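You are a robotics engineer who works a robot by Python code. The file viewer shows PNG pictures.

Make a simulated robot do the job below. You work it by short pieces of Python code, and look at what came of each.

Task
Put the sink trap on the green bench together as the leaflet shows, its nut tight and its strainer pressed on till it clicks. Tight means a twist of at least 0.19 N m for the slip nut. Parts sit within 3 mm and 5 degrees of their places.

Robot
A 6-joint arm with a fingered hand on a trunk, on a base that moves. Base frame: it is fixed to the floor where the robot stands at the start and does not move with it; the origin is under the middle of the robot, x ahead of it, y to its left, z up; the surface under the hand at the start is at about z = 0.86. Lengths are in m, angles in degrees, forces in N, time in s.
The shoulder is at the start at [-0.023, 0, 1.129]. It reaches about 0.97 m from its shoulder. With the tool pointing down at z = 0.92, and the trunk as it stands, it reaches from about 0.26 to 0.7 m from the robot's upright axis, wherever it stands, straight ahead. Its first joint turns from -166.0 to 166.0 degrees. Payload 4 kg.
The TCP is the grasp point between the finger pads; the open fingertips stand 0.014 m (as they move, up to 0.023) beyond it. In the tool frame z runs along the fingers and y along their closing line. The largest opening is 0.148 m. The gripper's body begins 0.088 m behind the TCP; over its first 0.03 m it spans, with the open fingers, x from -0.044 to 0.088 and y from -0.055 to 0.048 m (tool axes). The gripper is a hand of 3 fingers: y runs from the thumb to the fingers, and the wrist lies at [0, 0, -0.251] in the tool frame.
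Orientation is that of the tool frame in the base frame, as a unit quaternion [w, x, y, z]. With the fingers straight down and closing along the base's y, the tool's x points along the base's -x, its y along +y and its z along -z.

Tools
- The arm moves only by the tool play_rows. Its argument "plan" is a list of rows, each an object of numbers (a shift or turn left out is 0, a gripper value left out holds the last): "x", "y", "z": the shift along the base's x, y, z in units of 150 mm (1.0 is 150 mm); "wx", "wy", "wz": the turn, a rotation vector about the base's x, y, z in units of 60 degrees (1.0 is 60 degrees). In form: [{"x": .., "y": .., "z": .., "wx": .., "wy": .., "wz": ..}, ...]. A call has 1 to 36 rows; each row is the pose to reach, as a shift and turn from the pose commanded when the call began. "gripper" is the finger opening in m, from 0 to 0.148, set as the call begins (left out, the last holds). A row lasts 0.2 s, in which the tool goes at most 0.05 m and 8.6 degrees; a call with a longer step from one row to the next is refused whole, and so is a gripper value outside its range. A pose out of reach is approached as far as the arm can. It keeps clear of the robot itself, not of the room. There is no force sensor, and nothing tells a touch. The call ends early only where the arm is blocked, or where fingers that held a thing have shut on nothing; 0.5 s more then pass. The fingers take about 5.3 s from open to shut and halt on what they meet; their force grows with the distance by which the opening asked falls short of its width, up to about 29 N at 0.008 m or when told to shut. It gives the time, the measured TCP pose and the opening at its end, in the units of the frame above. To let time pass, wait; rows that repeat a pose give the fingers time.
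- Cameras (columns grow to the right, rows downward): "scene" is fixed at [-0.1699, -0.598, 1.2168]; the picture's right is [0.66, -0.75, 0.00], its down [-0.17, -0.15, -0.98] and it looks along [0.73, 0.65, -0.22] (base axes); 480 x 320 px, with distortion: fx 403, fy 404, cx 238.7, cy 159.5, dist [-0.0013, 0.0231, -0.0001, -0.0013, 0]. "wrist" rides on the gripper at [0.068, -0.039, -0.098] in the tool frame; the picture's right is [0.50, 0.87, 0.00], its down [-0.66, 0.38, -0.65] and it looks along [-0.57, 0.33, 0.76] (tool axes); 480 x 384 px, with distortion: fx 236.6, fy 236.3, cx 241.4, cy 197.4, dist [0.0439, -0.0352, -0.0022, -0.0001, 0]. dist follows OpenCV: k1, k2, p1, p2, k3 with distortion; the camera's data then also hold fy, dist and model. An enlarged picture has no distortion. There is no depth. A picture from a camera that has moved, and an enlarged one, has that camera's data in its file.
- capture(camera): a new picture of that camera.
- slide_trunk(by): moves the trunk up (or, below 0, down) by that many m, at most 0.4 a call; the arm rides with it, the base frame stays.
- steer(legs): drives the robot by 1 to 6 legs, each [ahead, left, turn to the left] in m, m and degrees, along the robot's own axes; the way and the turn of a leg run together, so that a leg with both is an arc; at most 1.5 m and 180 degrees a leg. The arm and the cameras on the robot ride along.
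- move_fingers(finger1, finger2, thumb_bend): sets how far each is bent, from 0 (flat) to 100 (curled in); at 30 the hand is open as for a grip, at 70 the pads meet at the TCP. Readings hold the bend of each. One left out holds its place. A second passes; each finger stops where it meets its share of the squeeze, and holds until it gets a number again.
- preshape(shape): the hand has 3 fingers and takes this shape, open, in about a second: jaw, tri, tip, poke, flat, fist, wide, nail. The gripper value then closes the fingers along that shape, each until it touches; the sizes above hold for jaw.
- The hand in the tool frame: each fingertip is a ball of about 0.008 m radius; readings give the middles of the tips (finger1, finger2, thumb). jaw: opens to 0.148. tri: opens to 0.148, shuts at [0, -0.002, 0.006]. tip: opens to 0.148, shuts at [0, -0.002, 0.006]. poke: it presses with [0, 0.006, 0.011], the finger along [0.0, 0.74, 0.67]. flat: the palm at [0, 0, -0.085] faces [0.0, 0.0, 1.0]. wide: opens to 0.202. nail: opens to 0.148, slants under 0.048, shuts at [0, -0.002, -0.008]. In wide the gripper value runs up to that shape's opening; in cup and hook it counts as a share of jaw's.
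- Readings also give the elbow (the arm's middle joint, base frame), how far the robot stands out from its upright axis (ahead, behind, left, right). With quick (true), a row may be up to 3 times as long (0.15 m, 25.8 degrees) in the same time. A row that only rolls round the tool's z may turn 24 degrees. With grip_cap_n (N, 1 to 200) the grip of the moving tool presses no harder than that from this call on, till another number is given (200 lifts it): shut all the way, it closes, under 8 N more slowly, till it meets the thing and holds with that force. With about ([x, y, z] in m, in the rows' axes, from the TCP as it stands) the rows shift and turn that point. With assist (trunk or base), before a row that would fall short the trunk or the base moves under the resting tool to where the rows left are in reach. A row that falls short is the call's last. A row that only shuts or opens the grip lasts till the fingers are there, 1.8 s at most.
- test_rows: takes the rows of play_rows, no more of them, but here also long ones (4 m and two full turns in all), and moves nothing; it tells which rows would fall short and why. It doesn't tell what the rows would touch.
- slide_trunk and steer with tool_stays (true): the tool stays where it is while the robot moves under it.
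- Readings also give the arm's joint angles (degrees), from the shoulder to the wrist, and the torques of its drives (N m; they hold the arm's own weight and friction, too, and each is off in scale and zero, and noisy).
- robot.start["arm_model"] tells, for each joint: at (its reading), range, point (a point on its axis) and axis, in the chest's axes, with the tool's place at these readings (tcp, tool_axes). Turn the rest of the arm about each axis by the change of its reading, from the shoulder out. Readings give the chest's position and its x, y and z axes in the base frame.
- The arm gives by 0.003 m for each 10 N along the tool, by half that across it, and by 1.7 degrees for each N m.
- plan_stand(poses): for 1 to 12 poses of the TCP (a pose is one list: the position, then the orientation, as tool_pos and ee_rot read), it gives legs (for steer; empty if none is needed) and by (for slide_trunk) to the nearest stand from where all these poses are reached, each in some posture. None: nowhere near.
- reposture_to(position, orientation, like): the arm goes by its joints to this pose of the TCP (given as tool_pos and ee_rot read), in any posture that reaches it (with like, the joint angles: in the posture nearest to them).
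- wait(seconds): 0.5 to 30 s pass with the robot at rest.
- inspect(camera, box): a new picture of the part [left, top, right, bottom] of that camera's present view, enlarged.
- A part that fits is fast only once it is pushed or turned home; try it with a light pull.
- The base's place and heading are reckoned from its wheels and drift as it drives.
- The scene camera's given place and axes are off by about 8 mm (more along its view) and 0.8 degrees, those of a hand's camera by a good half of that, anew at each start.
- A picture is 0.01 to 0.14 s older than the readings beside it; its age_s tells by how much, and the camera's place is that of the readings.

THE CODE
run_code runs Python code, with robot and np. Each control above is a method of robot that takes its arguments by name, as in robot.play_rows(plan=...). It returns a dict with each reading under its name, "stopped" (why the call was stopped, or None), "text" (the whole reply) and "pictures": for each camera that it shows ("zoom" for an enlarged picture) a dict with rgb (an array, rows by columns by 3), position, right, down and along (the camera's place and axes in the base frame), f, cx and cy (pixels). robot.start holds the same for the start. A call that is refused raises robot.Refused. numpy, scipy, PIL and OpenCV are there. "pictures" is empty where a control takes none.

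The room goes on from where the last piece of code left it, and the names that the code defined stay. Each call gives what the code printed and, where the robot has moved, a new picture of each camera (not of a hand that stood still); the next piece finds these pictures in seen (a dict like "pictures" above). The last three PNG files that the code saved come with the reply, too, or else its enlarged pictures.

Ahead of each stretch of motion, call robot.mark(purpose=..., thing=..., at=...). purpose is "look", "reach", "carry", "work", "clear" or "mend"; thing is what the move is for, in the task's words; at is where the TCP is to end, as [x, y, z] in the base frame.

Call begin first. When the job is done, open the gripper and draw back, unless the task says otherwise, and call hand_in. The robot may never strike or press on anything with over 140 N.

Request:
begin()

```text
The code runs in /workdir/runs/start0.
clock: 0.0
tool_pos: [0.346, 0.0088, 1.15]
ee_rot: [0.0, 0.0, 1.0, 0.0]
grip_width: 0.148
shape: jaw
bend: [30.0, 30.0, 30.0]
fingertips: [[0.0706, 0.0405, 0.0057], [-0.0718, 0.0403, 0.0065], [0.0004, -0.0828, 0.0063]]
joint angles: [-1.7, -7.5, 0.0, 113.8, -0.2, 66.4, -88.3]
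joint torques: [0.28, -9.16, -0.89, -6.62, -0.14, 0.07, -0.06]
elbow: [0.0154, 0.0022, 1.5043]
trunk travel left (down, up): [-0.279, 0.038]
robot x, y, heading: [-0.0021, -0.0002, 0.1]
stands out: [0.428, 0.275, 0.381, 0.26]
chest position: [-0.0534, -0.0003, 1.1331]
chest axes: [[0.9917, 0.0, -0.1282], [0.0, 1.0, 0.0], [0.1282, 0.0, 0.9917]]
at 0 s; pictures: scene, wrist
```

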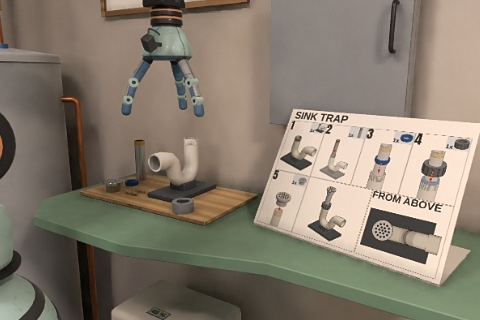

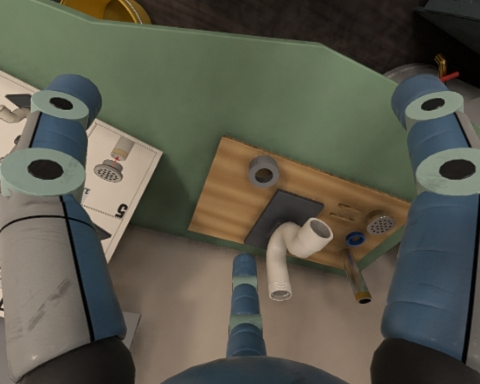

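```python
from PIL import Image
def sv(p,name,s=1):
    im=Image.fromarray(np.asarray(p['rgb']).astype('uint8'))
    if s!=1: im=im.resize((int(im.width*s),int(im.height*s)),Image.LANCZOS)
    im.save(name)
r=robot.inspect(camera='scene',box=[250,100,480,290]); sv(r['pictures']['zoom'],'a.png'); print(r['pictures']['zoom']['rgb'].shape, r['text'])
r=robot.inspect(camera='scene',box=[75,125,260,230]); sv(r['pictures']['zoom'],'b.png')
r=robot.inspect(camera='wrist',box=[220,140,420,315]); sv(r['pictures']['zoom'],'c.png')
print({k:v for k,v in r['pictures']['zoom'].items() if k!='rgb'})
print(robot.start.keys()); print(robot.start['arm_model'])
```

```text
(320, 480, 3) 1.69 times; it has an f, cx and cy of its own
{'position': array([ 0.2775, -0.0289,  1.2468]), 'right': array([-0.4996,  0.8663, -0.001 ]), 'down': array([0.656 , 0.379 , 0.6527]), 'along': array([ 0.5658,  0.3255, -0.7576]), 'f': 521.2, 'cx': 68.7, 'cy': 126.0, 'age_s': 0.025}
dict_keys(['stopped', 'text', 'clock', 'tool_pos', 'ee_rot', 'grip_width', 'shape', 'bend', 'fingertips', 'joint angles', 'joint torques', 'elbow', 'trunk travel left (down, up)', 'robot x, y, heading', 'stands out', 'chest position', 'chest axes', 'pictures', 'arm_model'])
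{'at': [-1.66, -7.54, 0.0, 113.76, -0.24, 66.41, -88.26], 'range': [[-164.0, 164.0], [-84.0, 118.0], [0.0, 0.0], [2.0, 147.0], [-164.0, 164.0], [-115.0, 115.0], [-172.0, 172.0]], 'point': [[0.03, 0.0, -0.1675], [0.03, 0.0, 0.0], [0.0153, -0.0004, 0.1113], [0.0186, -0.0003, 0.3762], [0.1353, 0.003, 0.3818], [0.3609, 0.0096, 0.3161], [0.3699, 0.0096, 0.2467]], 'axis': [[0.0, 0.0, -1.0], [-0.0289, 0.9996, 0.0], [0.0, 0.0, 0.0], [-0.0289, 0.9996, 0.0], [0.9598, 0.0278, -0.2794], [-0.0301, 0.9995, -0.004], [0.1283, -0.0001, -0.9917]], 'slides': [False, False, False, False, False, False, False], 'tcp': [0.3931, 0.0096, 0.0675], 'tool_axes': [[-0.9917, 0.0, -0.1283], [0.0, 1.0, -0.0001], [0.1283, -0.0001, -0.9917]]}
at 0 s; pictures: a.png, b.png, c.png
```

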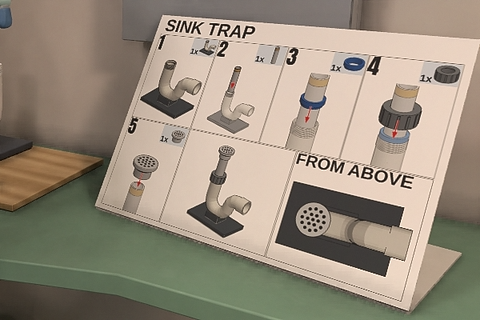

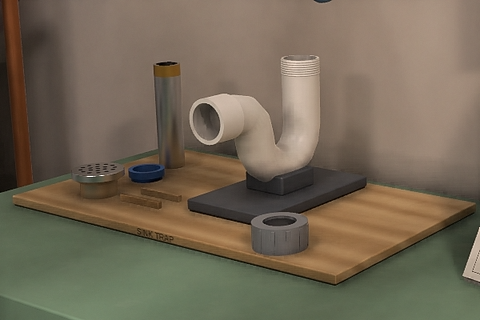

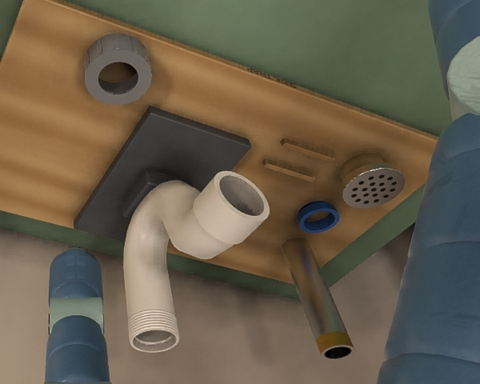

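```python
def zoom(cam,box,name=None,s=2):
    r=robot.inspect(camera=cam,box=box); p=r['pictures']['zoom']
    if name: sv(p,name,s)
    return p
zoom('scene',[275,115,375,182],'a.png');zoom('scene',[355,125,475,205],'b.png');zoom('scene',[250,165,370,245],'c.png')
```

```text
at 0 s; pictures: a.png, b.png, c.png
```

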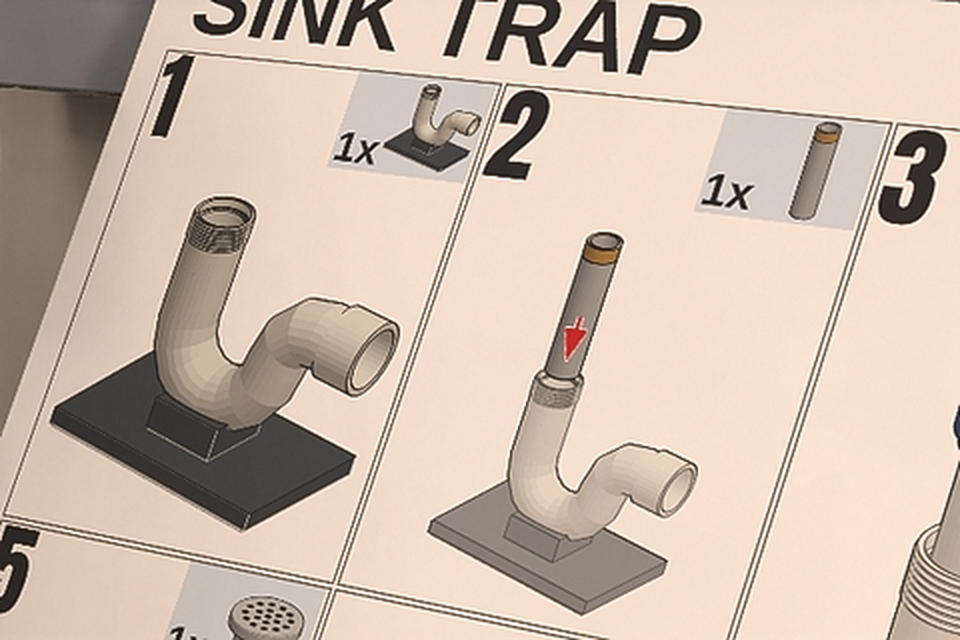

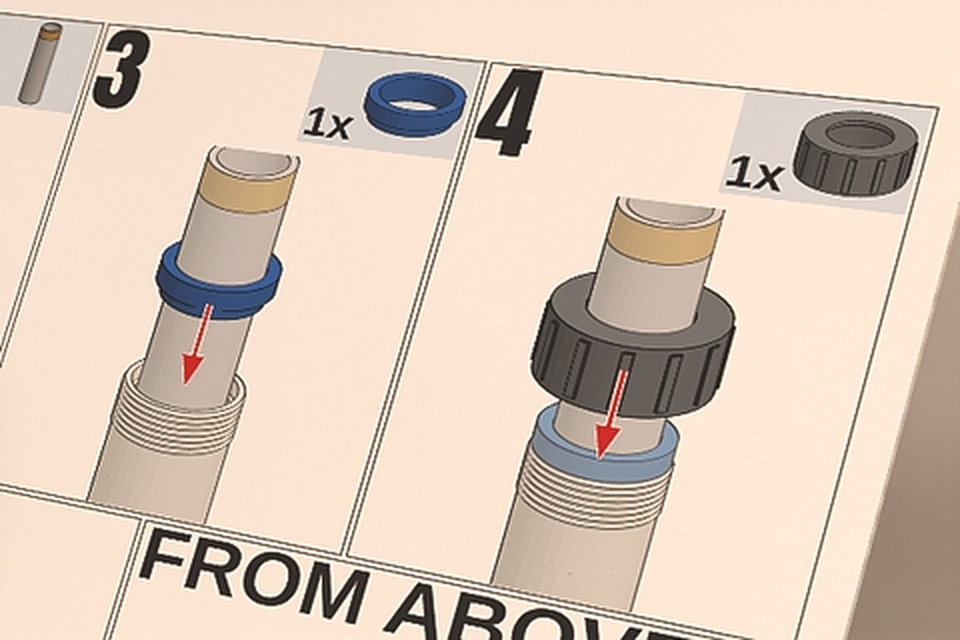

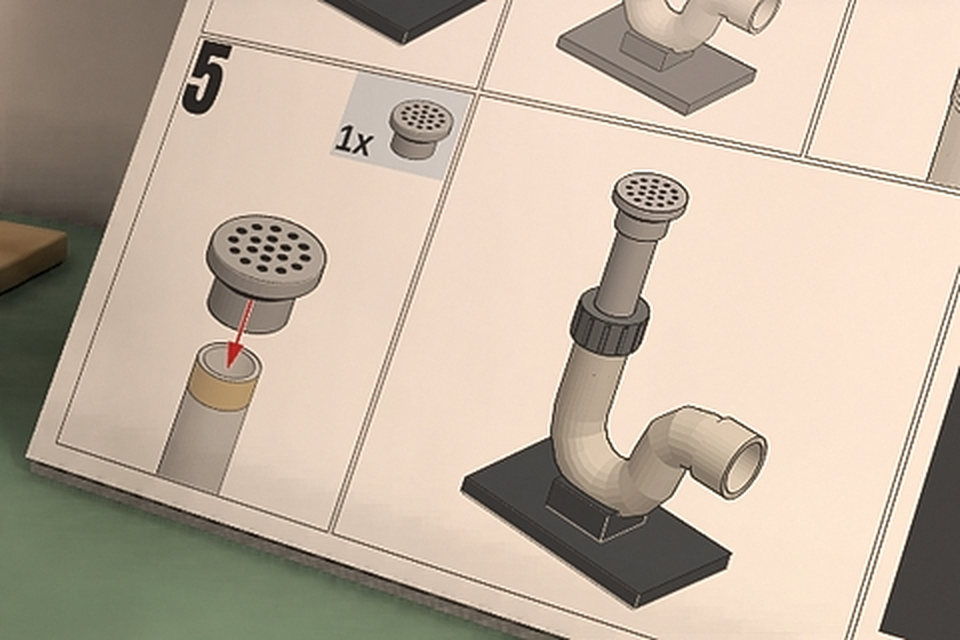

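```python
S1=zoom('scene',[95,135,185,195],'a.png');S2=zoom('scene',[95,165,155,205],'b.png');S3=zoom('scene',[145,130,235,220],'c.png')
for p in (S1,S2,S3): print({k:v for k,v in p.items() if k!='rgb'}, p['rgb'].shape)
```

```text
{'position': array([-0.1699, -0.598 ,  1.2168]), 'right': array([ 0.6619, -0.7496,  0.    ]), 'down': array([-0.1656, -0.1462, -0.9753]), 'along': array([ 0.7311,  0.6455, -0.221 ]), 'f': 2153.7, 'cx': 766.6, 'cy': 130.7, 'age_s': 0.045} (320, 480, 3)
{'position': array([-0.1699, -0.598 ,  1.2168]), 'right': array([ 0.6619, -0.7496,  0.    ]), 'down': array([-0.1656, -0.1462, -0.9753]), 'along': array([ 0.7311,  0.6455, -0.221 ]), 'f': 3230.5, 'cx': 1150.0, 'cy': -44.1, 'age_s': 0.045} (320, 480, 3)
{'position': array([-0.1699, -0.598 ,  1.2168]), 'right': array([ 0.6619, -0.7496,  0.    ]), 'down': array([-0.1656, -0.1462, -0.9753]), 'along': array([ 0.7311,  0.6455, -0.221 ]), 'f': 1435.8, 'cx': 413.3, 'cy': 104.9, 'age_s': 0.045} (320, 480, 3)
at 0 s; pictures: a.png, b.png, c.png
```

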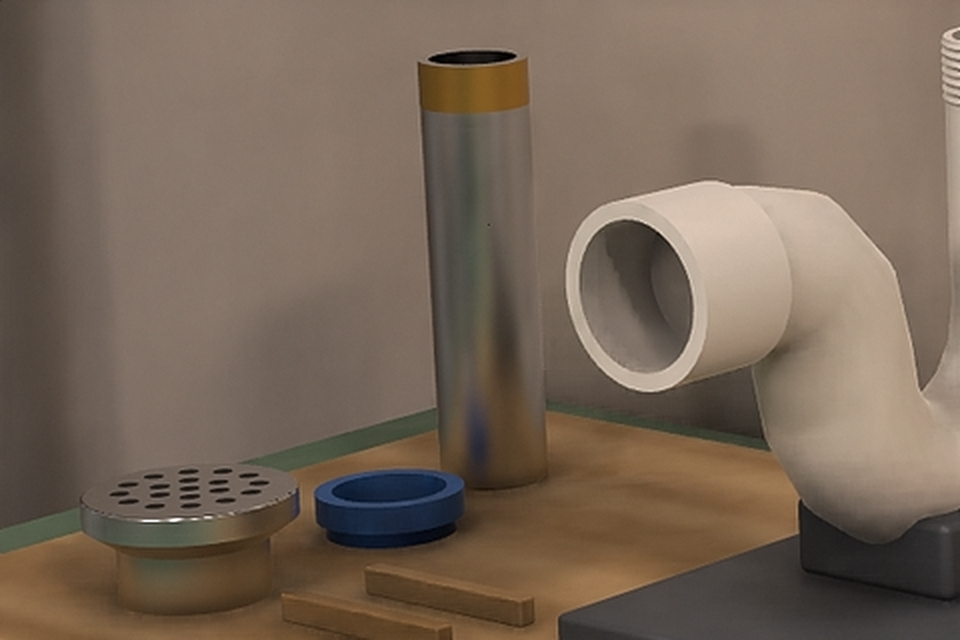

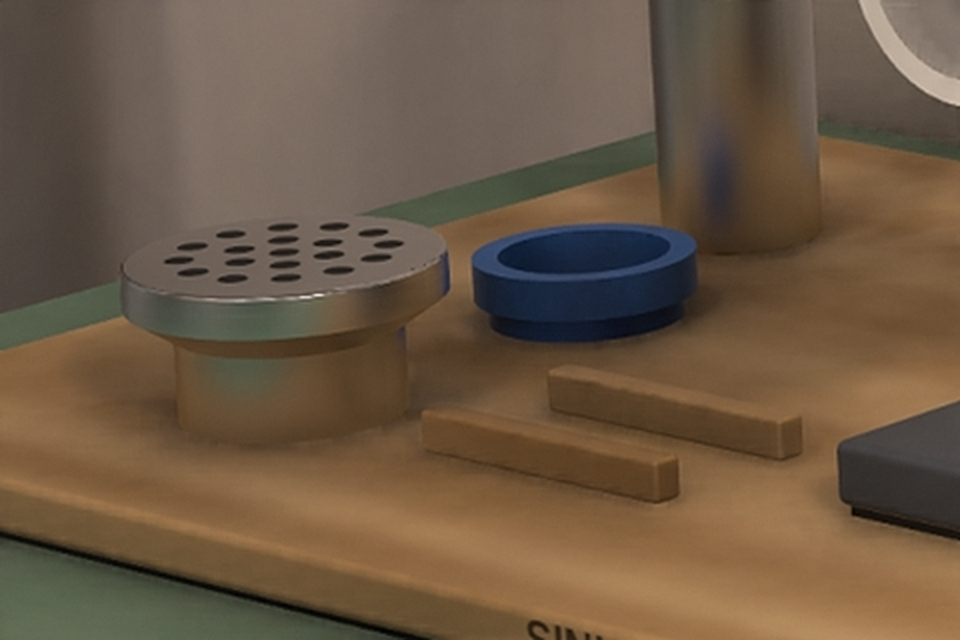

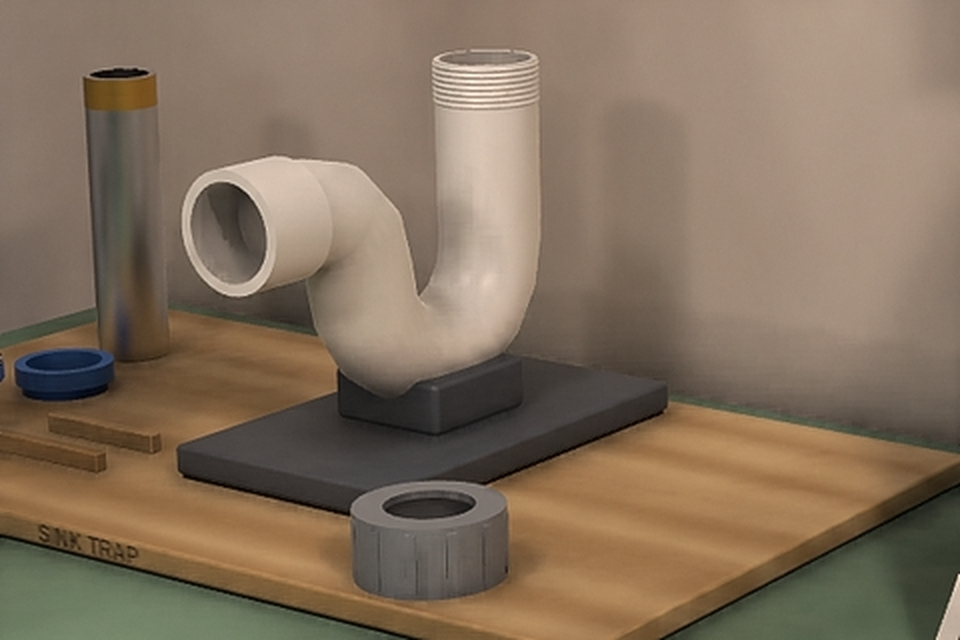

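```python
W1=zoom('wrist',[325,195,405,259],'a.png');W2=zoom('wrist',[255,235,380,315],'b.png');W3=zoom('wrist',[235,145,335,225],'c.png')
for p in (W1,W2,W3): print({k:v for k,v in p.items() if k!='rgb'}, p['rgb'].shape)
```

```text
{'position': array([ 0.2775, -0.0289,  1.2468]), 'right': array([-0.4996,  0.8663, -0.001 ]), 'down': array([0.656 , 0.379 , 0.6527]), 'along': array([ 0.5658,  0.3255, -0.7576]), 'f': 1425.2, 'cx': -497.3, 'cy': 13.9, 'age_s': 0.025} (384, 480, 3)
{'position': array([ 0.2775, -0.0289,  1.2468]), 'right': array([-0.4996,  0.8663, -0.001 ]), 'down': array([0.656 , 0.379 , 0.6527]), 'along': array([ 0.5658,  0.3255, -0.7576]), 'f': 918.0, 'cx': -52.4, 'cy': -107.9, 'age_s': 0.025} (384, 480, 3)
{'position': array([ 0.2775, -0.0289,  1.2468]), 'right': array([-0.4996,  0.8663, -0.001 ]), 'down': array([0.656 , 0.379 , 0.6527]), 'along': array([ 0.5658,  0.3255, -0.7576]), 'f': 1135.8, 'cx': 31.8, 'cy': 251.1, 'age_s': 0.025} (384, 480, 3)
at 0 s; pictures: a.png, b.png, c.png
```

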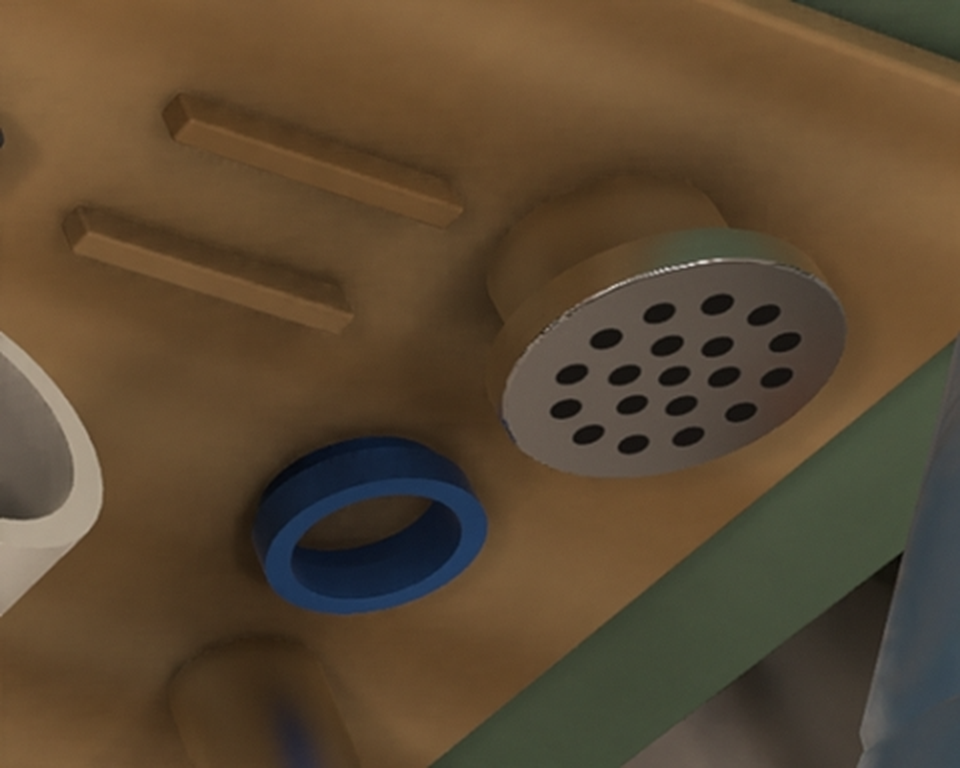

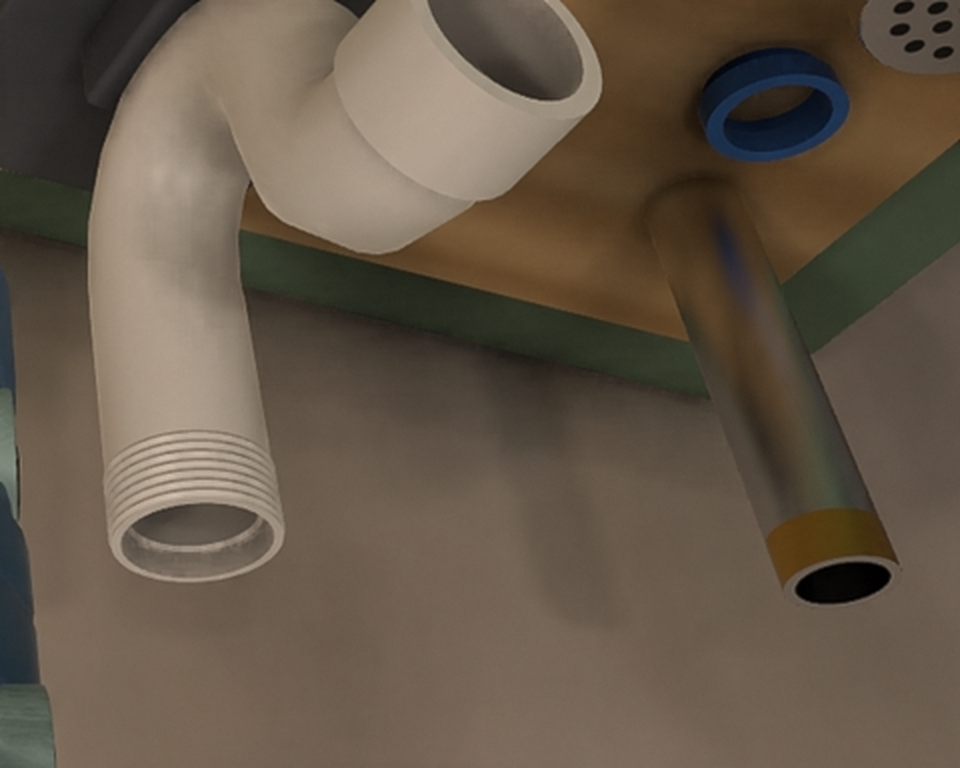

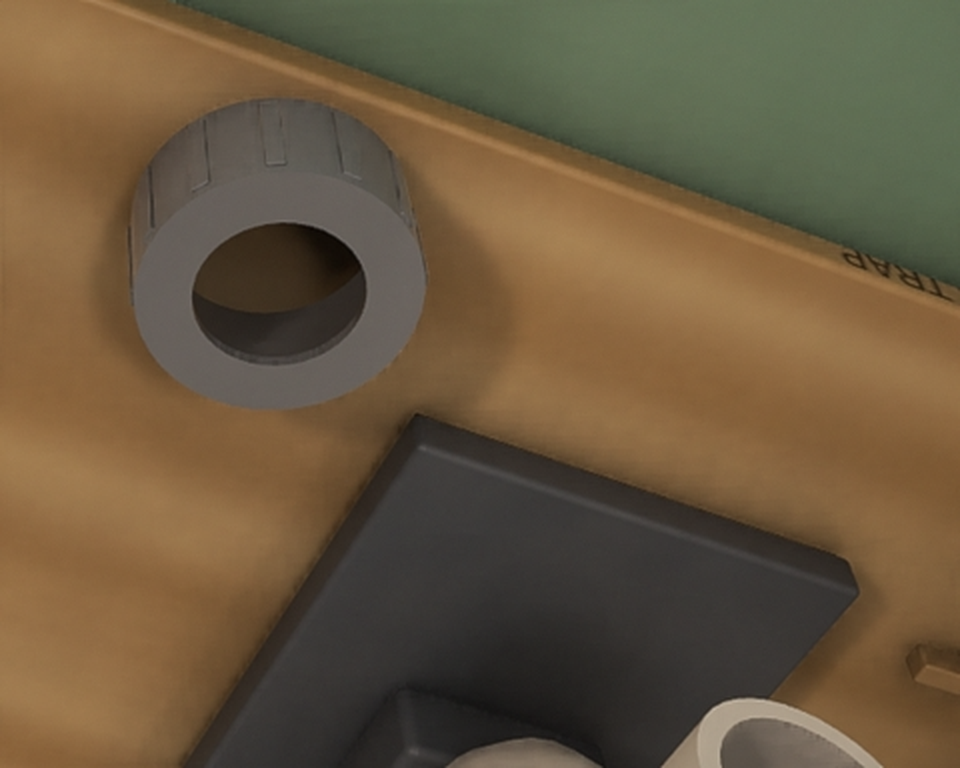

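```python
def ray(p,u,v,s=2):
    u=(u+0.5)/s-0.5; v=(v+0.5)/s-0.5
    d=np.array(p['right'])*(u-p['cx'])/p['f']+np.array(p['down'])*(v-p['cy'])/p['f']+np.array(p['along'])
    return np.array(p['position']),d/np.linalg.norm(d)
def tri(*rs):
    A=np.zeros((3,3));b=np.zeros(3)
    for o,d in rs:
        M=np.eye(3)-np.outer(d,d);A+=M;b+=M@o
    x=np.linalg.solve(A,b)
    return x,[round(float(np.linalg.norm(np.cross(x-o,d)))*1000,1) for o,d in rs]
def onz(r,z):
    o,d=r;return o+d*(z-o[2])/d[2]
def proj(p,X,s=2):
    X=np.atleast_2d(X)-np.array(p['position'])
    z=X@np.array(p['along'])
    u=p['cx']+p['f']*(X@np.array(p['right']))/z;v=p['cy']+p['f']*(X@np.array(p['down']))/z
    return np.stack([(u+0.5)*s-0.5,(v+0.5)*s-0.5],1)
np.set_printoptions(precision=4,suppress=True,linewidth=150)
pts={'pipe top':((S1,473,58),(W2,842,581)),
'trap top':((S3,485,59),(W2,196,541)),
'strainer':((S2,284,253),(W1,674,376)),
'washer':((S2,584,251),(W1,377,546)),
'nut':((S3,429,504),(W3,279,293)),
'plate corner left':((S3,179,446),(W3,857,592)),
'rail':((S2,665,462),(W1,182,128)),
'rail2':((S2,790,421),(W1,82,241)),
}
for k,v in pts.items():
    print(k,*tri(*[ray(*a) for a in v]))
print(robot.start['pictures']['scene'].keys())
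```

```text
pipe top [0.5972 0.497  0.985 ] [11.3, 11.3]
trap top [0.6021 0.253  1.0259] [11.9, 11.9]
strainer [0.4602 0.4491 0.8848] [9.6, 9.6]
washer [0.5327 0.4585 0.8693] [10.8, 10.8]
nut [0.4655 0.1364 0.8952] [10.1, 10.1]
plate corner left [0.4809 0.3036 0.8757] [10.4, 10.4]
rail [0.4674 0.3378 0.8674] [10.4, 10.4]
rail2 [0.4973 0.3421 0.8677] [10.6, 10.6]
dict_keys(['position', 'right', 'down', 'along', 'f', 'cx', 'cy', 'fy', 'dist', 'model', 'age_s', 'rgb'])
at 0 s; pictures: none, as the robot has not moved
```

```python
S0=robot.capture(camera='scene')['pictures']['scene'];W0=robot.capture(camera='wrist')['pictures']['wrist']
sv(S0,'a.png',2.5);sv(W0,'b.png',2.5)
SH=zoom('scene',[70,0,250,120],'c.png')
print(robot.start['text'])
```

```text
clock: 0.0
tool_pos: [0.346, 0.0088, 1.15]
ee_rot: [0.0, 0.0, 1.0, 0.0]
grip_width: 0.148
shape: jaw
bend: [30.0, 30.0, 30.0]
fingertips: [[0.0706, 0.0405, 0.0057], [-0.0718, 0.0403, 0.0065], [0.0004, -0.0828, 0.0063]]
joint angles: [-1.7, -7.5, 0.0, 113.8, -0.2, 66.4, -88.3]
joint torques: [0.28, -9.16, -0.89, -6.62, -0.14, 0.07, -0.06]
elbow: [0.0154, 0.0022, 1.5043]
trunk travel left (down, up): [-0.279, 0.038]
robot x, y, heading: [-0.0021, -0.0002, 0.1]
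stands out: [0.428, 0.275, 0.381, 0.26]
chest position: [-0.0534, -0.0003, 1.1331]
chest axes: [[0.9917, 0.0, -0.1282], [0.0, 1.0, 0.0], [0.1282, 0.0, 0.9917]]
at 0 s; pictures: a.png, b.png, c.png
```

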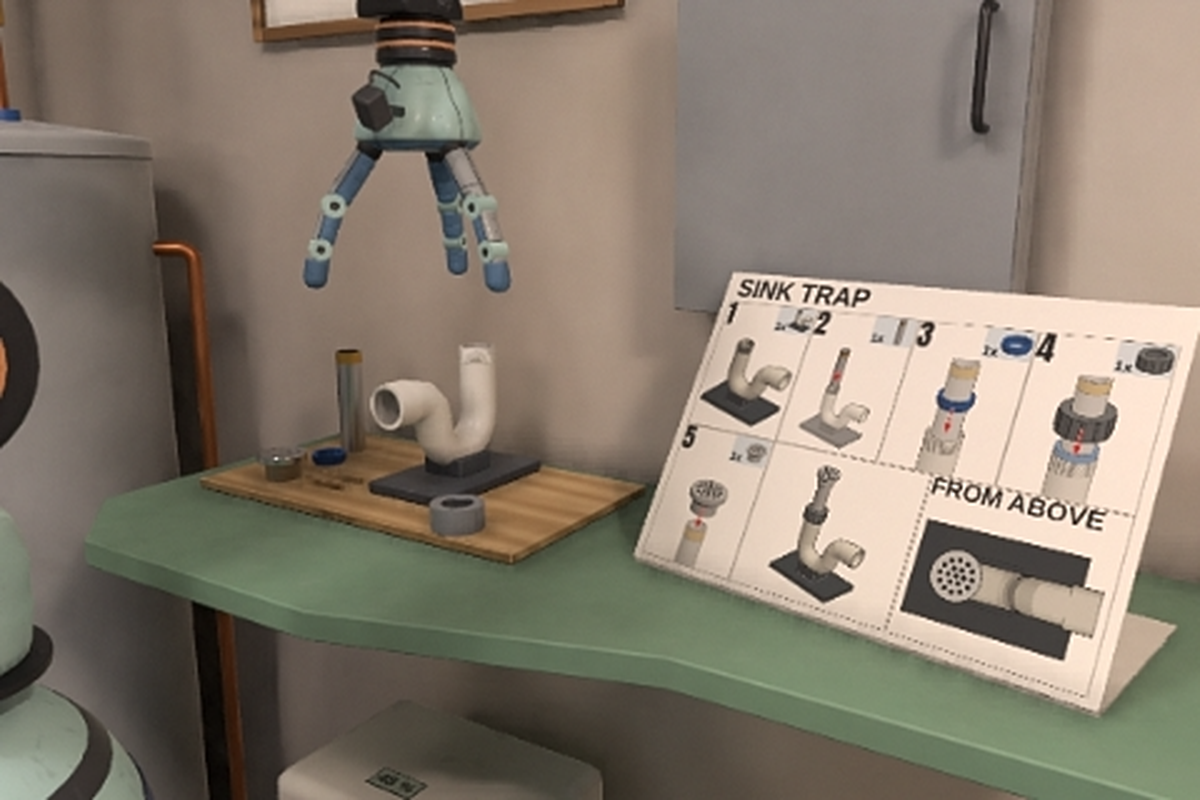

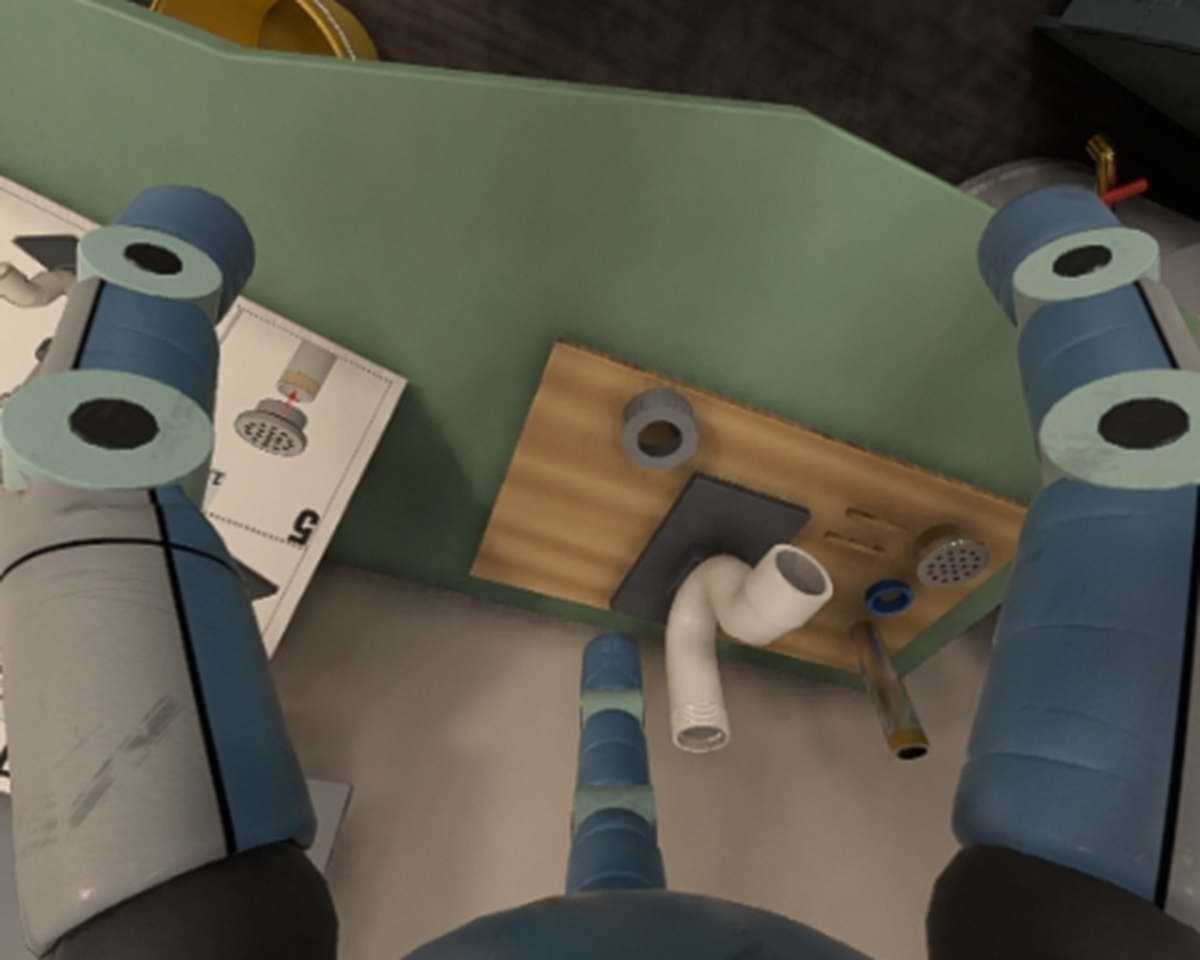

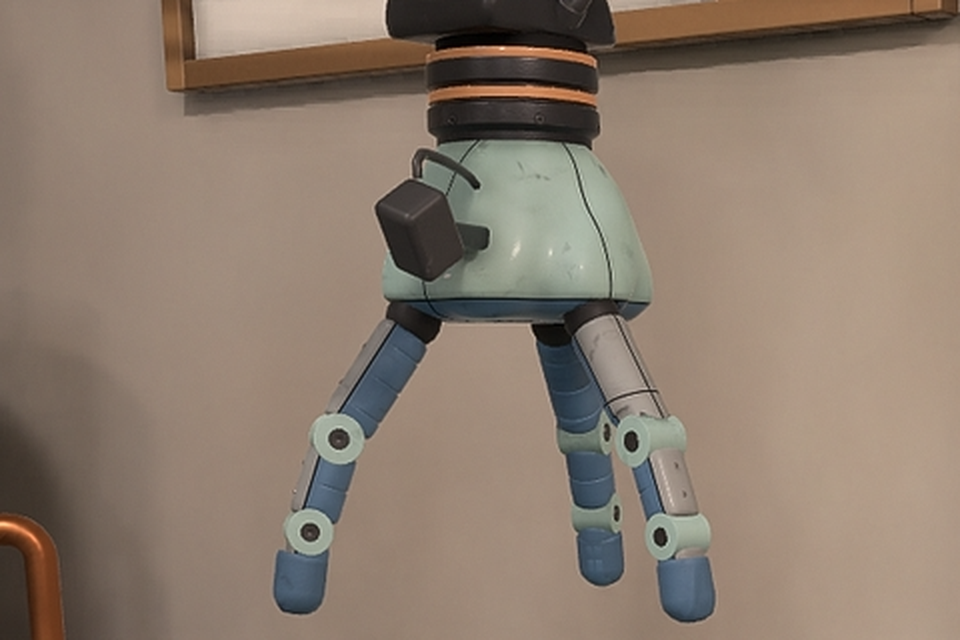

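```python
from scipy.spatial.transform import Rotation as Rot
from PIL import ImageDraw
def Rq(q): return Rot.from_quat([q[1],q[2],q[3],q[0]]).as_matrix()
def qR(R):
    q=Rot.from_matrix(R).as_quat();return [float(q[3]),float(q[0]),float(q[1]),float(q[2])]
st=robot.start
def tips(st): return np.array(st['tool_pos'])+np.array(st['fingertips'])@Rq(st['ee_rot']).T
T=tips(st);print(T);print(proj(SH,T))
WF=zoom('wrist',[0,0,480,384],'a.png')
print({k:v for k,v in WF.items() if k!='rgb'});print(proj(WF,T))
def draw(p,name,P=(),circles=(),s=2):
    im=Image.fromarray(np.asarray(p['rgb']).astype('uint8'));im=im.resize((int(im.width*s),int(im.height*s)),Image.LANCZOS)
    d=ImageDraw.Draw(im)
    for X in P:
        u,v=proj(p,X,s)[0];d.line([u-6,v,u+6,v],fill='red');d.line([u,v-6,u,v+6],fill='red')
    for c,r in circles:
        a=np.linspace(0,2*np.pi,48);X=np.array(c)+r*np.stack([np.cos(a),np.sin(a),0*a],1)
        for u,v in proj(p,X,s): d.ellipse([u-1,v-1,u+1,v+1],fill='lime')
    im.save(name)
draw(WF,'a.png',T);draw(SH,'b.png',T)
R0=Rq([0,0,1,0])
def Rz(a): return Rot.from_euler('z',a,degrees=True).as_matrix()
poses=[[0.597,0.497,0.96,0,0,1,0],[0.602,0.253,1.17,0,0,1,0],[0.46,0.449,0.885,0,0,1,0],[0.533,0.458,0.875,0,0,1,0],[0.465,0.136,0.885,0,0,1,0],[0.597,0.497,1.15,0,0,1,0]]
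print(robot.plan_stand(poses=poses)['text'])
for p in poses: print(p,robot.plan_stand(poses=[p])['text'])
```

```text
[[ 0.2754  0.0493  1.1443]
 [ 0.4178  0.0491  1.1435]
 [ 0.3456 -0.074   1.1437]]
[[359.3964 573.2555]
 [659.8347 549.8829]
 [747.4658 583.1701]]
{'position': array([ 0.2775, -0.0289,  1.2468]), 'right': array([-0.4996,  0.8663, -0.001 ]), 'down': array([0.656 , 0.379 , 0.6527]), 'along': array([ 0.5658,  0.3255, -0.7576]), 'f': 227.4, 'cx': 241.6, 'cy': 196.1, 'age_s': 0.025}
[[791.1379 220.2688]
 [477.6888 527.3153]
 [158.1221 215.5579]]
legs: [[0.075, 0.3, 0.0]]
by: 0.0
[0.597, 0.497, 0.96, 0, 0, 1, 0] legs: [[0.075, 0.3, 0.0]]
by: 0.0
[0.602, 0.253, 1.17, 0, 0, 1, 0] legs: [[0.075, 0.15, 0.0]]
by: 0.0
[0.46, 0.449, 0.885, 0, 0, 1, 0] legs: [[0.075, 0.075, 0.0]]
by: 0.0
[0.533, 0.458, 0.875, 0, 0, 1, 0] legs: [[0.075, 0.15, 0.0]]
by: 0.0
[0.465, 0.136, 0.885, 0, 0, 1, 0] legs: []
by: 0.0
[0.597, 0.497, 1.15, 0, 0, 1, 0] legs: [[0.075, 0.3, 0.0]]
by: 0.0
at 0 s; pictures: scene, wrist, a.png, b.png
```

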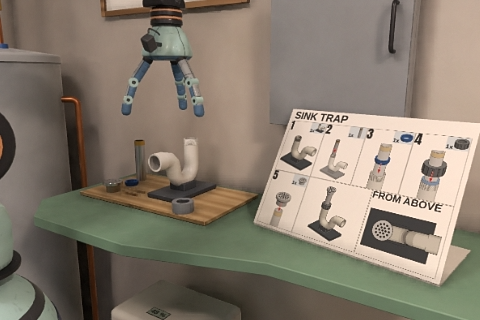

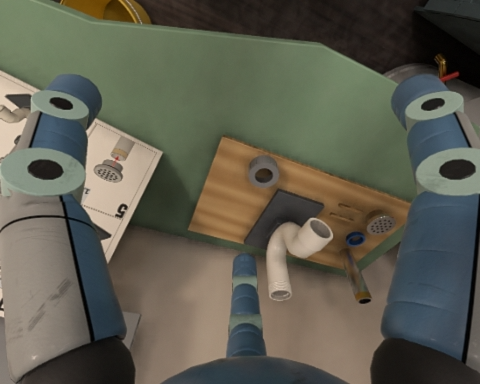

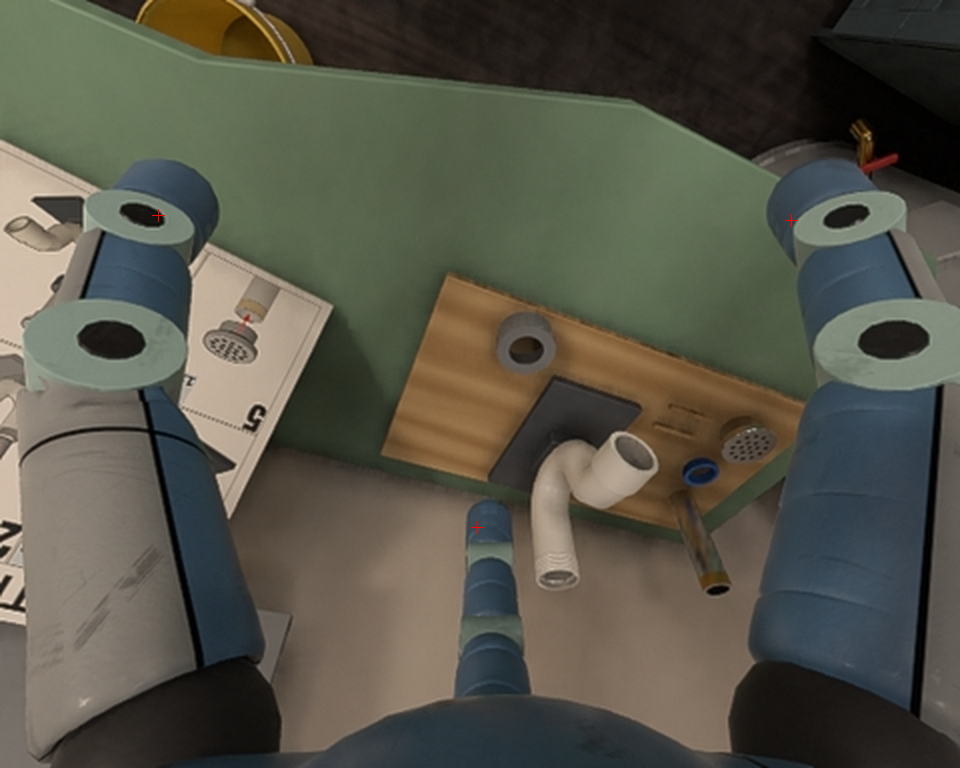

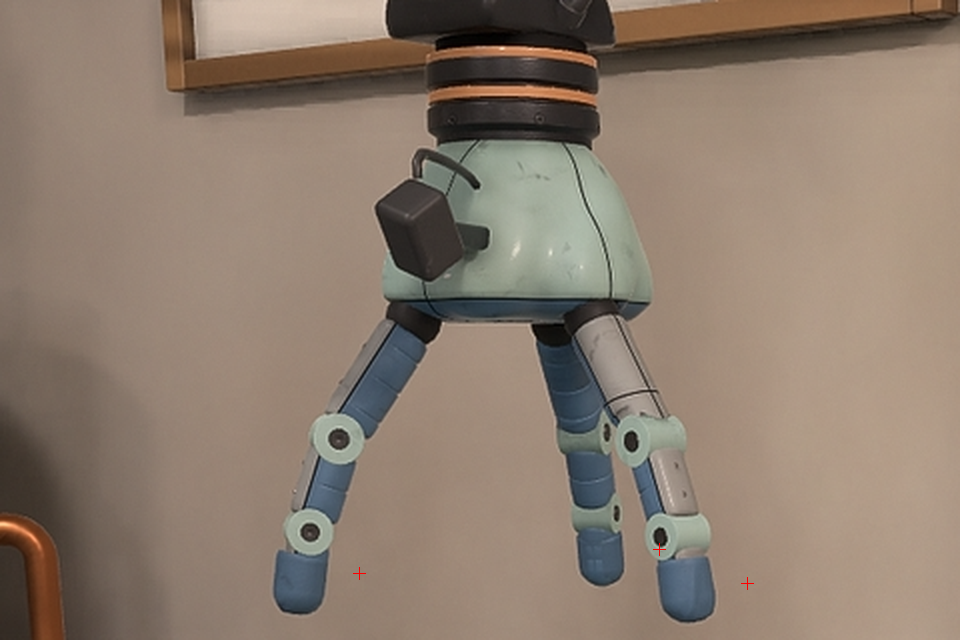

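```python
for n,(u,v),zs in [('dark corner',(815,35),[0,0.1,0.2,0.3]),('dark2',(955,110),[0,0.1,0.2,0.3]),('boiler base',(760,155),[0]),('boiler base',(820,138),[0]),('boiler base',(900,170),[0]),('boiler base',(955,190),[0]),('valve',(860,125),[0.1,0.2]),
  ('bench',(200,62),[0.86]),('bench',(635,103),[0.86]),('bench',(775,178),[0.86]),('bench',(958,280),[0.86]),('bench back',(705,540),[0.86]),('bench back',(275,450),[0.86]),('bucket',(230,30),[0,0.25])]:
    for z in zs: print(n,z,onz(ray(WF,u,v),z))
Z=zoom('wrist',[320,0,480,128],'a.png')
im=np.asarray(Z['rgb']).astype(float)/255; Image.fromarray((im**0.5*255).astype('uint8')).resize((960,768)).save('a.png')
SL=zoom('scene',[0,120,300,320],'b.png')
for u,v in [(5,5),(110,312),(132,268),(250,225)]: print(onz(ray(SL,u,v),0.86))
```

```text
dark corner 0 [-0.0304  0.6167  0.    ]
dark corner 0.1 [-0.0057  0.5649  0.1   ]
dark corner 0.2 [0.019  0.5131 0.2   ]
dark corner 0.3 [0.0437 0.4614 0.3   ]
dark2 0 [-0.1077  1.0287  0.    ]
dark2 0.1 [-0.0768  0.9439  0.1   ]
dark2 0.2 [-0.0459  0.859   0.2   ]
dark2 0.3 [-0.015   0.7742  0.3   ]
boiler base 0 [0.1861 0.7125 0.    ]
boiler base 0 [0.0878 0.8074 0.    ]
boiler base 0 [0.0315 1.0499 0.    ]
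boiler base 0 [-0.0127  1.2236  0.    ]
valve 0.1 [0.0429 0.7933 0.1   ]
valve 0.2 [0.0634 0.7216 0.2   ]
bench 0.86 [ 0.4033 -0.1829  0.86  ]
bench 0.86 [0.2715 0.0938 0.86  ]
bench 0.86 [0.2543 0.2255 0.86  ]
bench 0.86 [0.228  0.4481 0.86  ]
bench back 0.86 [0.6561 0.5865 0.86  ]
bench back 0.86 [ 0.7805 -0.0428  0.86  ]
bucket 0 [ 0.5911 -0.4778  0.    ]
bucket 0.25 [ 0.5282 -0.3878  0.25  ]
[0.8207 2.4354 0.86  ]
[0.1992 0.394  0.86  ]
[0.255 0.486 0.86 ]
[0.3814 0.5284 0.86  ]
at 0 s; pictures: a.png, b.png
```

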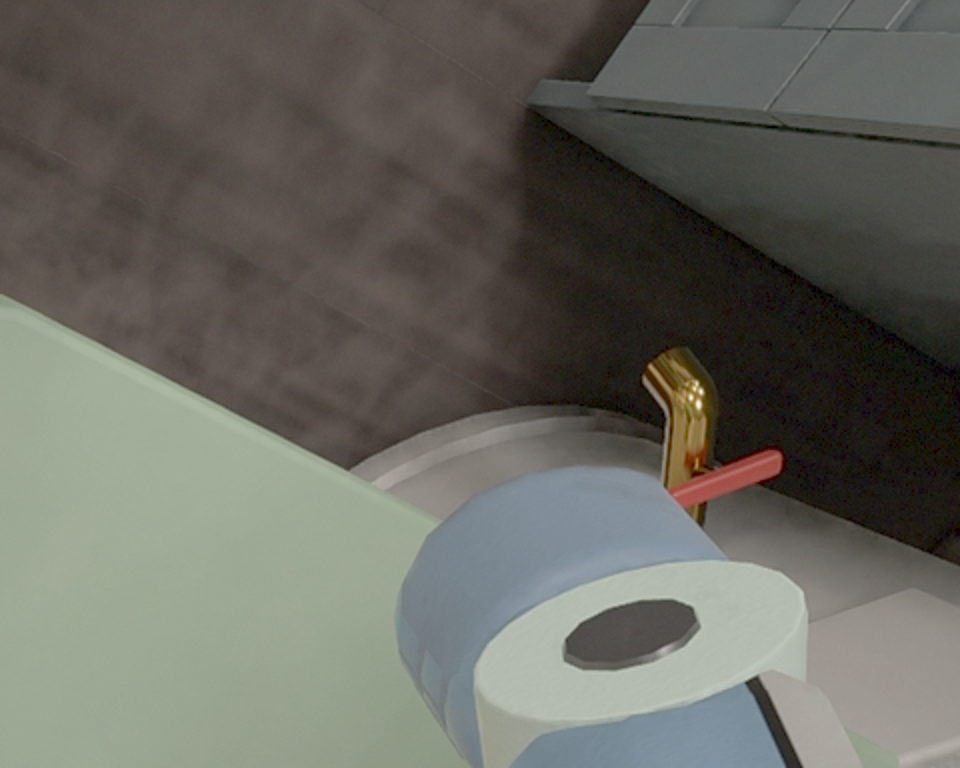

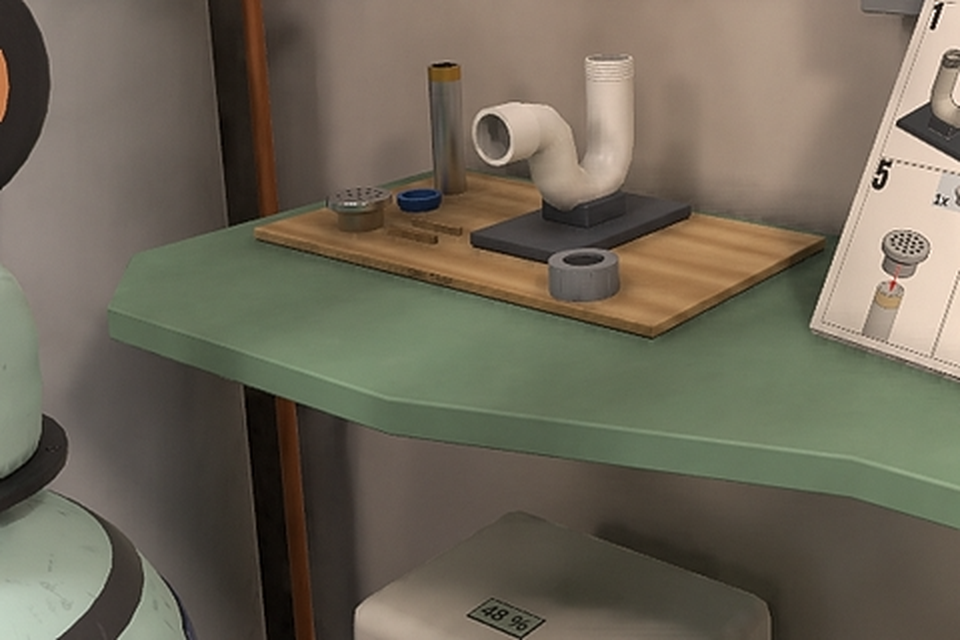

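```python
for u,v in [(50,70),(40,340),(68,440),(110,515),(150,560),(195,635)]:
    o,d=ray(SL,u+36,v-6)
    t=-(o[:2]@d[:2])/(d[:2]@d[:2]);X=o+t*d;print((u,v),X,np.linalg.norm(X[:2]))
A=zoom('scene',[110,70,215,125],'a.png')
B=zoom('wrist',[215,245,275,293],'b.png')
C=zoom('wrist',[180,120,300,240],'c.png')
```

```text
(50, 70) [ 0.048  -0.018   1.1204] 0.05131231787525428
(40, 340) [ 0.033  -0.0114  0.9999] 0.03496286400011389
(68, 440) [ 0.0387 -0.0138  0.9504] 0.04111155197552336
(110, 515) [ 0.0509 -0.0194  0.9098] 0.054528936770824
(150, 560) [ 0.064  -0.0262  0.8833] 0.06917288129353409
(195, 635) [ 0.078  -0.0343  0.8399] 0.085235351130586
at 0 s; pictures: a.png, b.png, c.png
```

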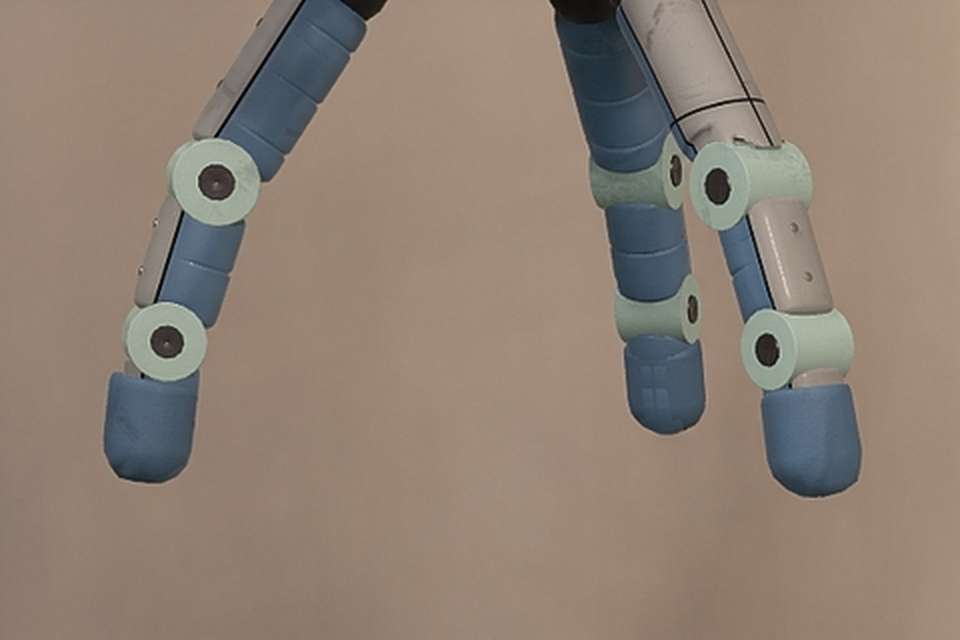

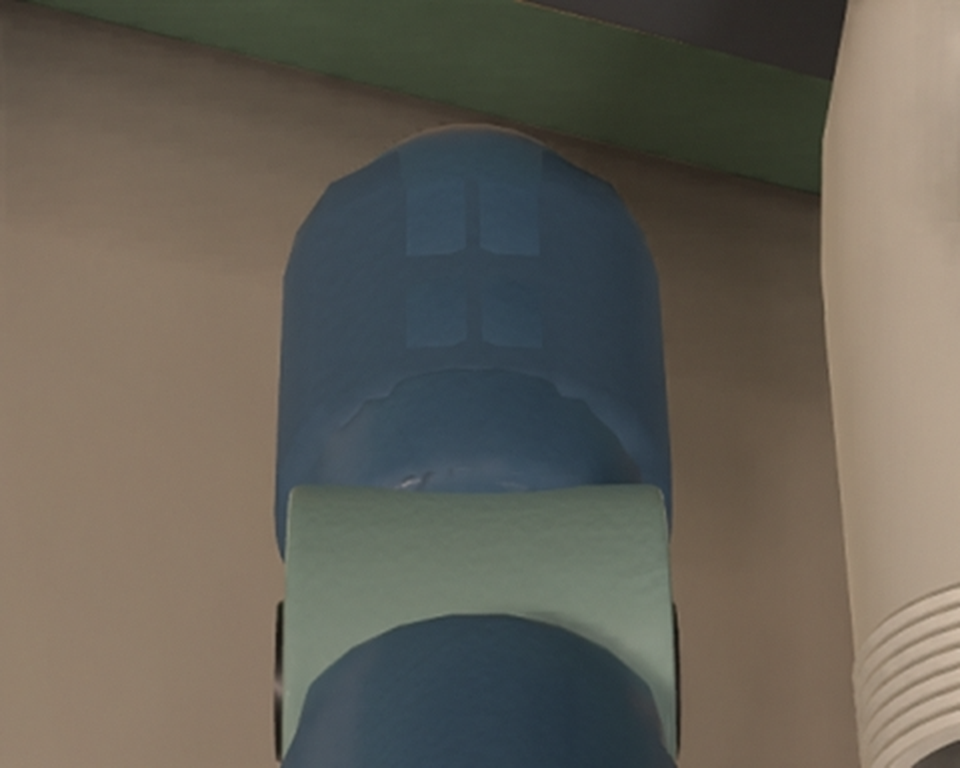

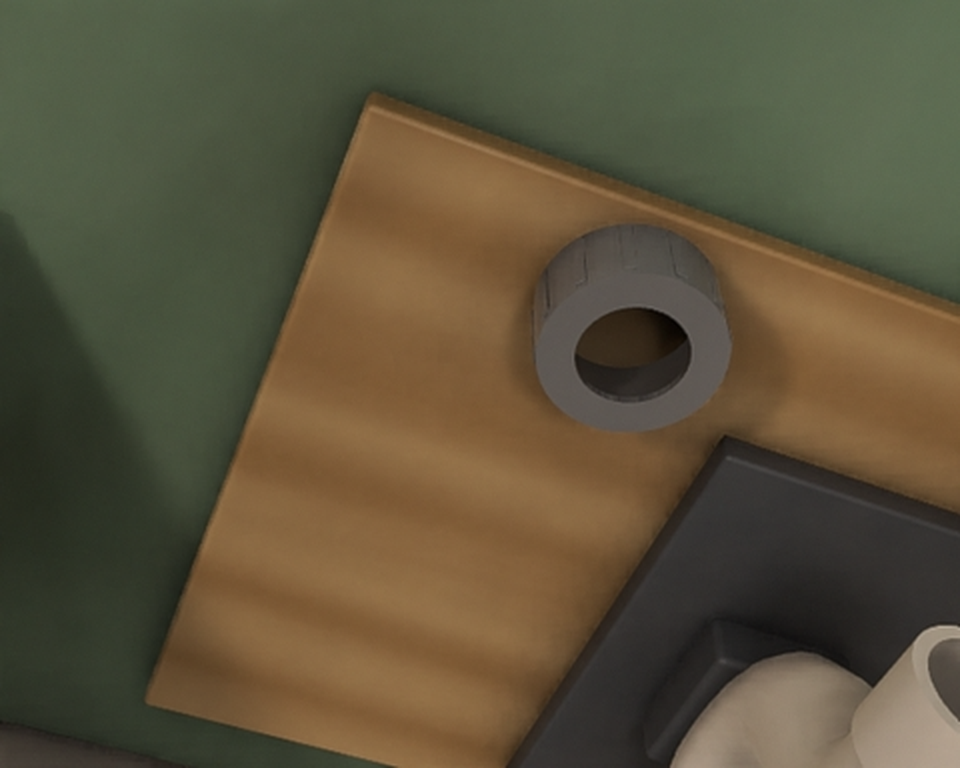

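```python
D=zoom('scene',[185,170,305,250],'a.png')
E=zoom('wrist',[85,115,175,187],'b.png')
F=zoom('wrist',[320,235,400,315],'c.png')
```

```text
at 0 s; pictures: a.png, b.png, c.png
```

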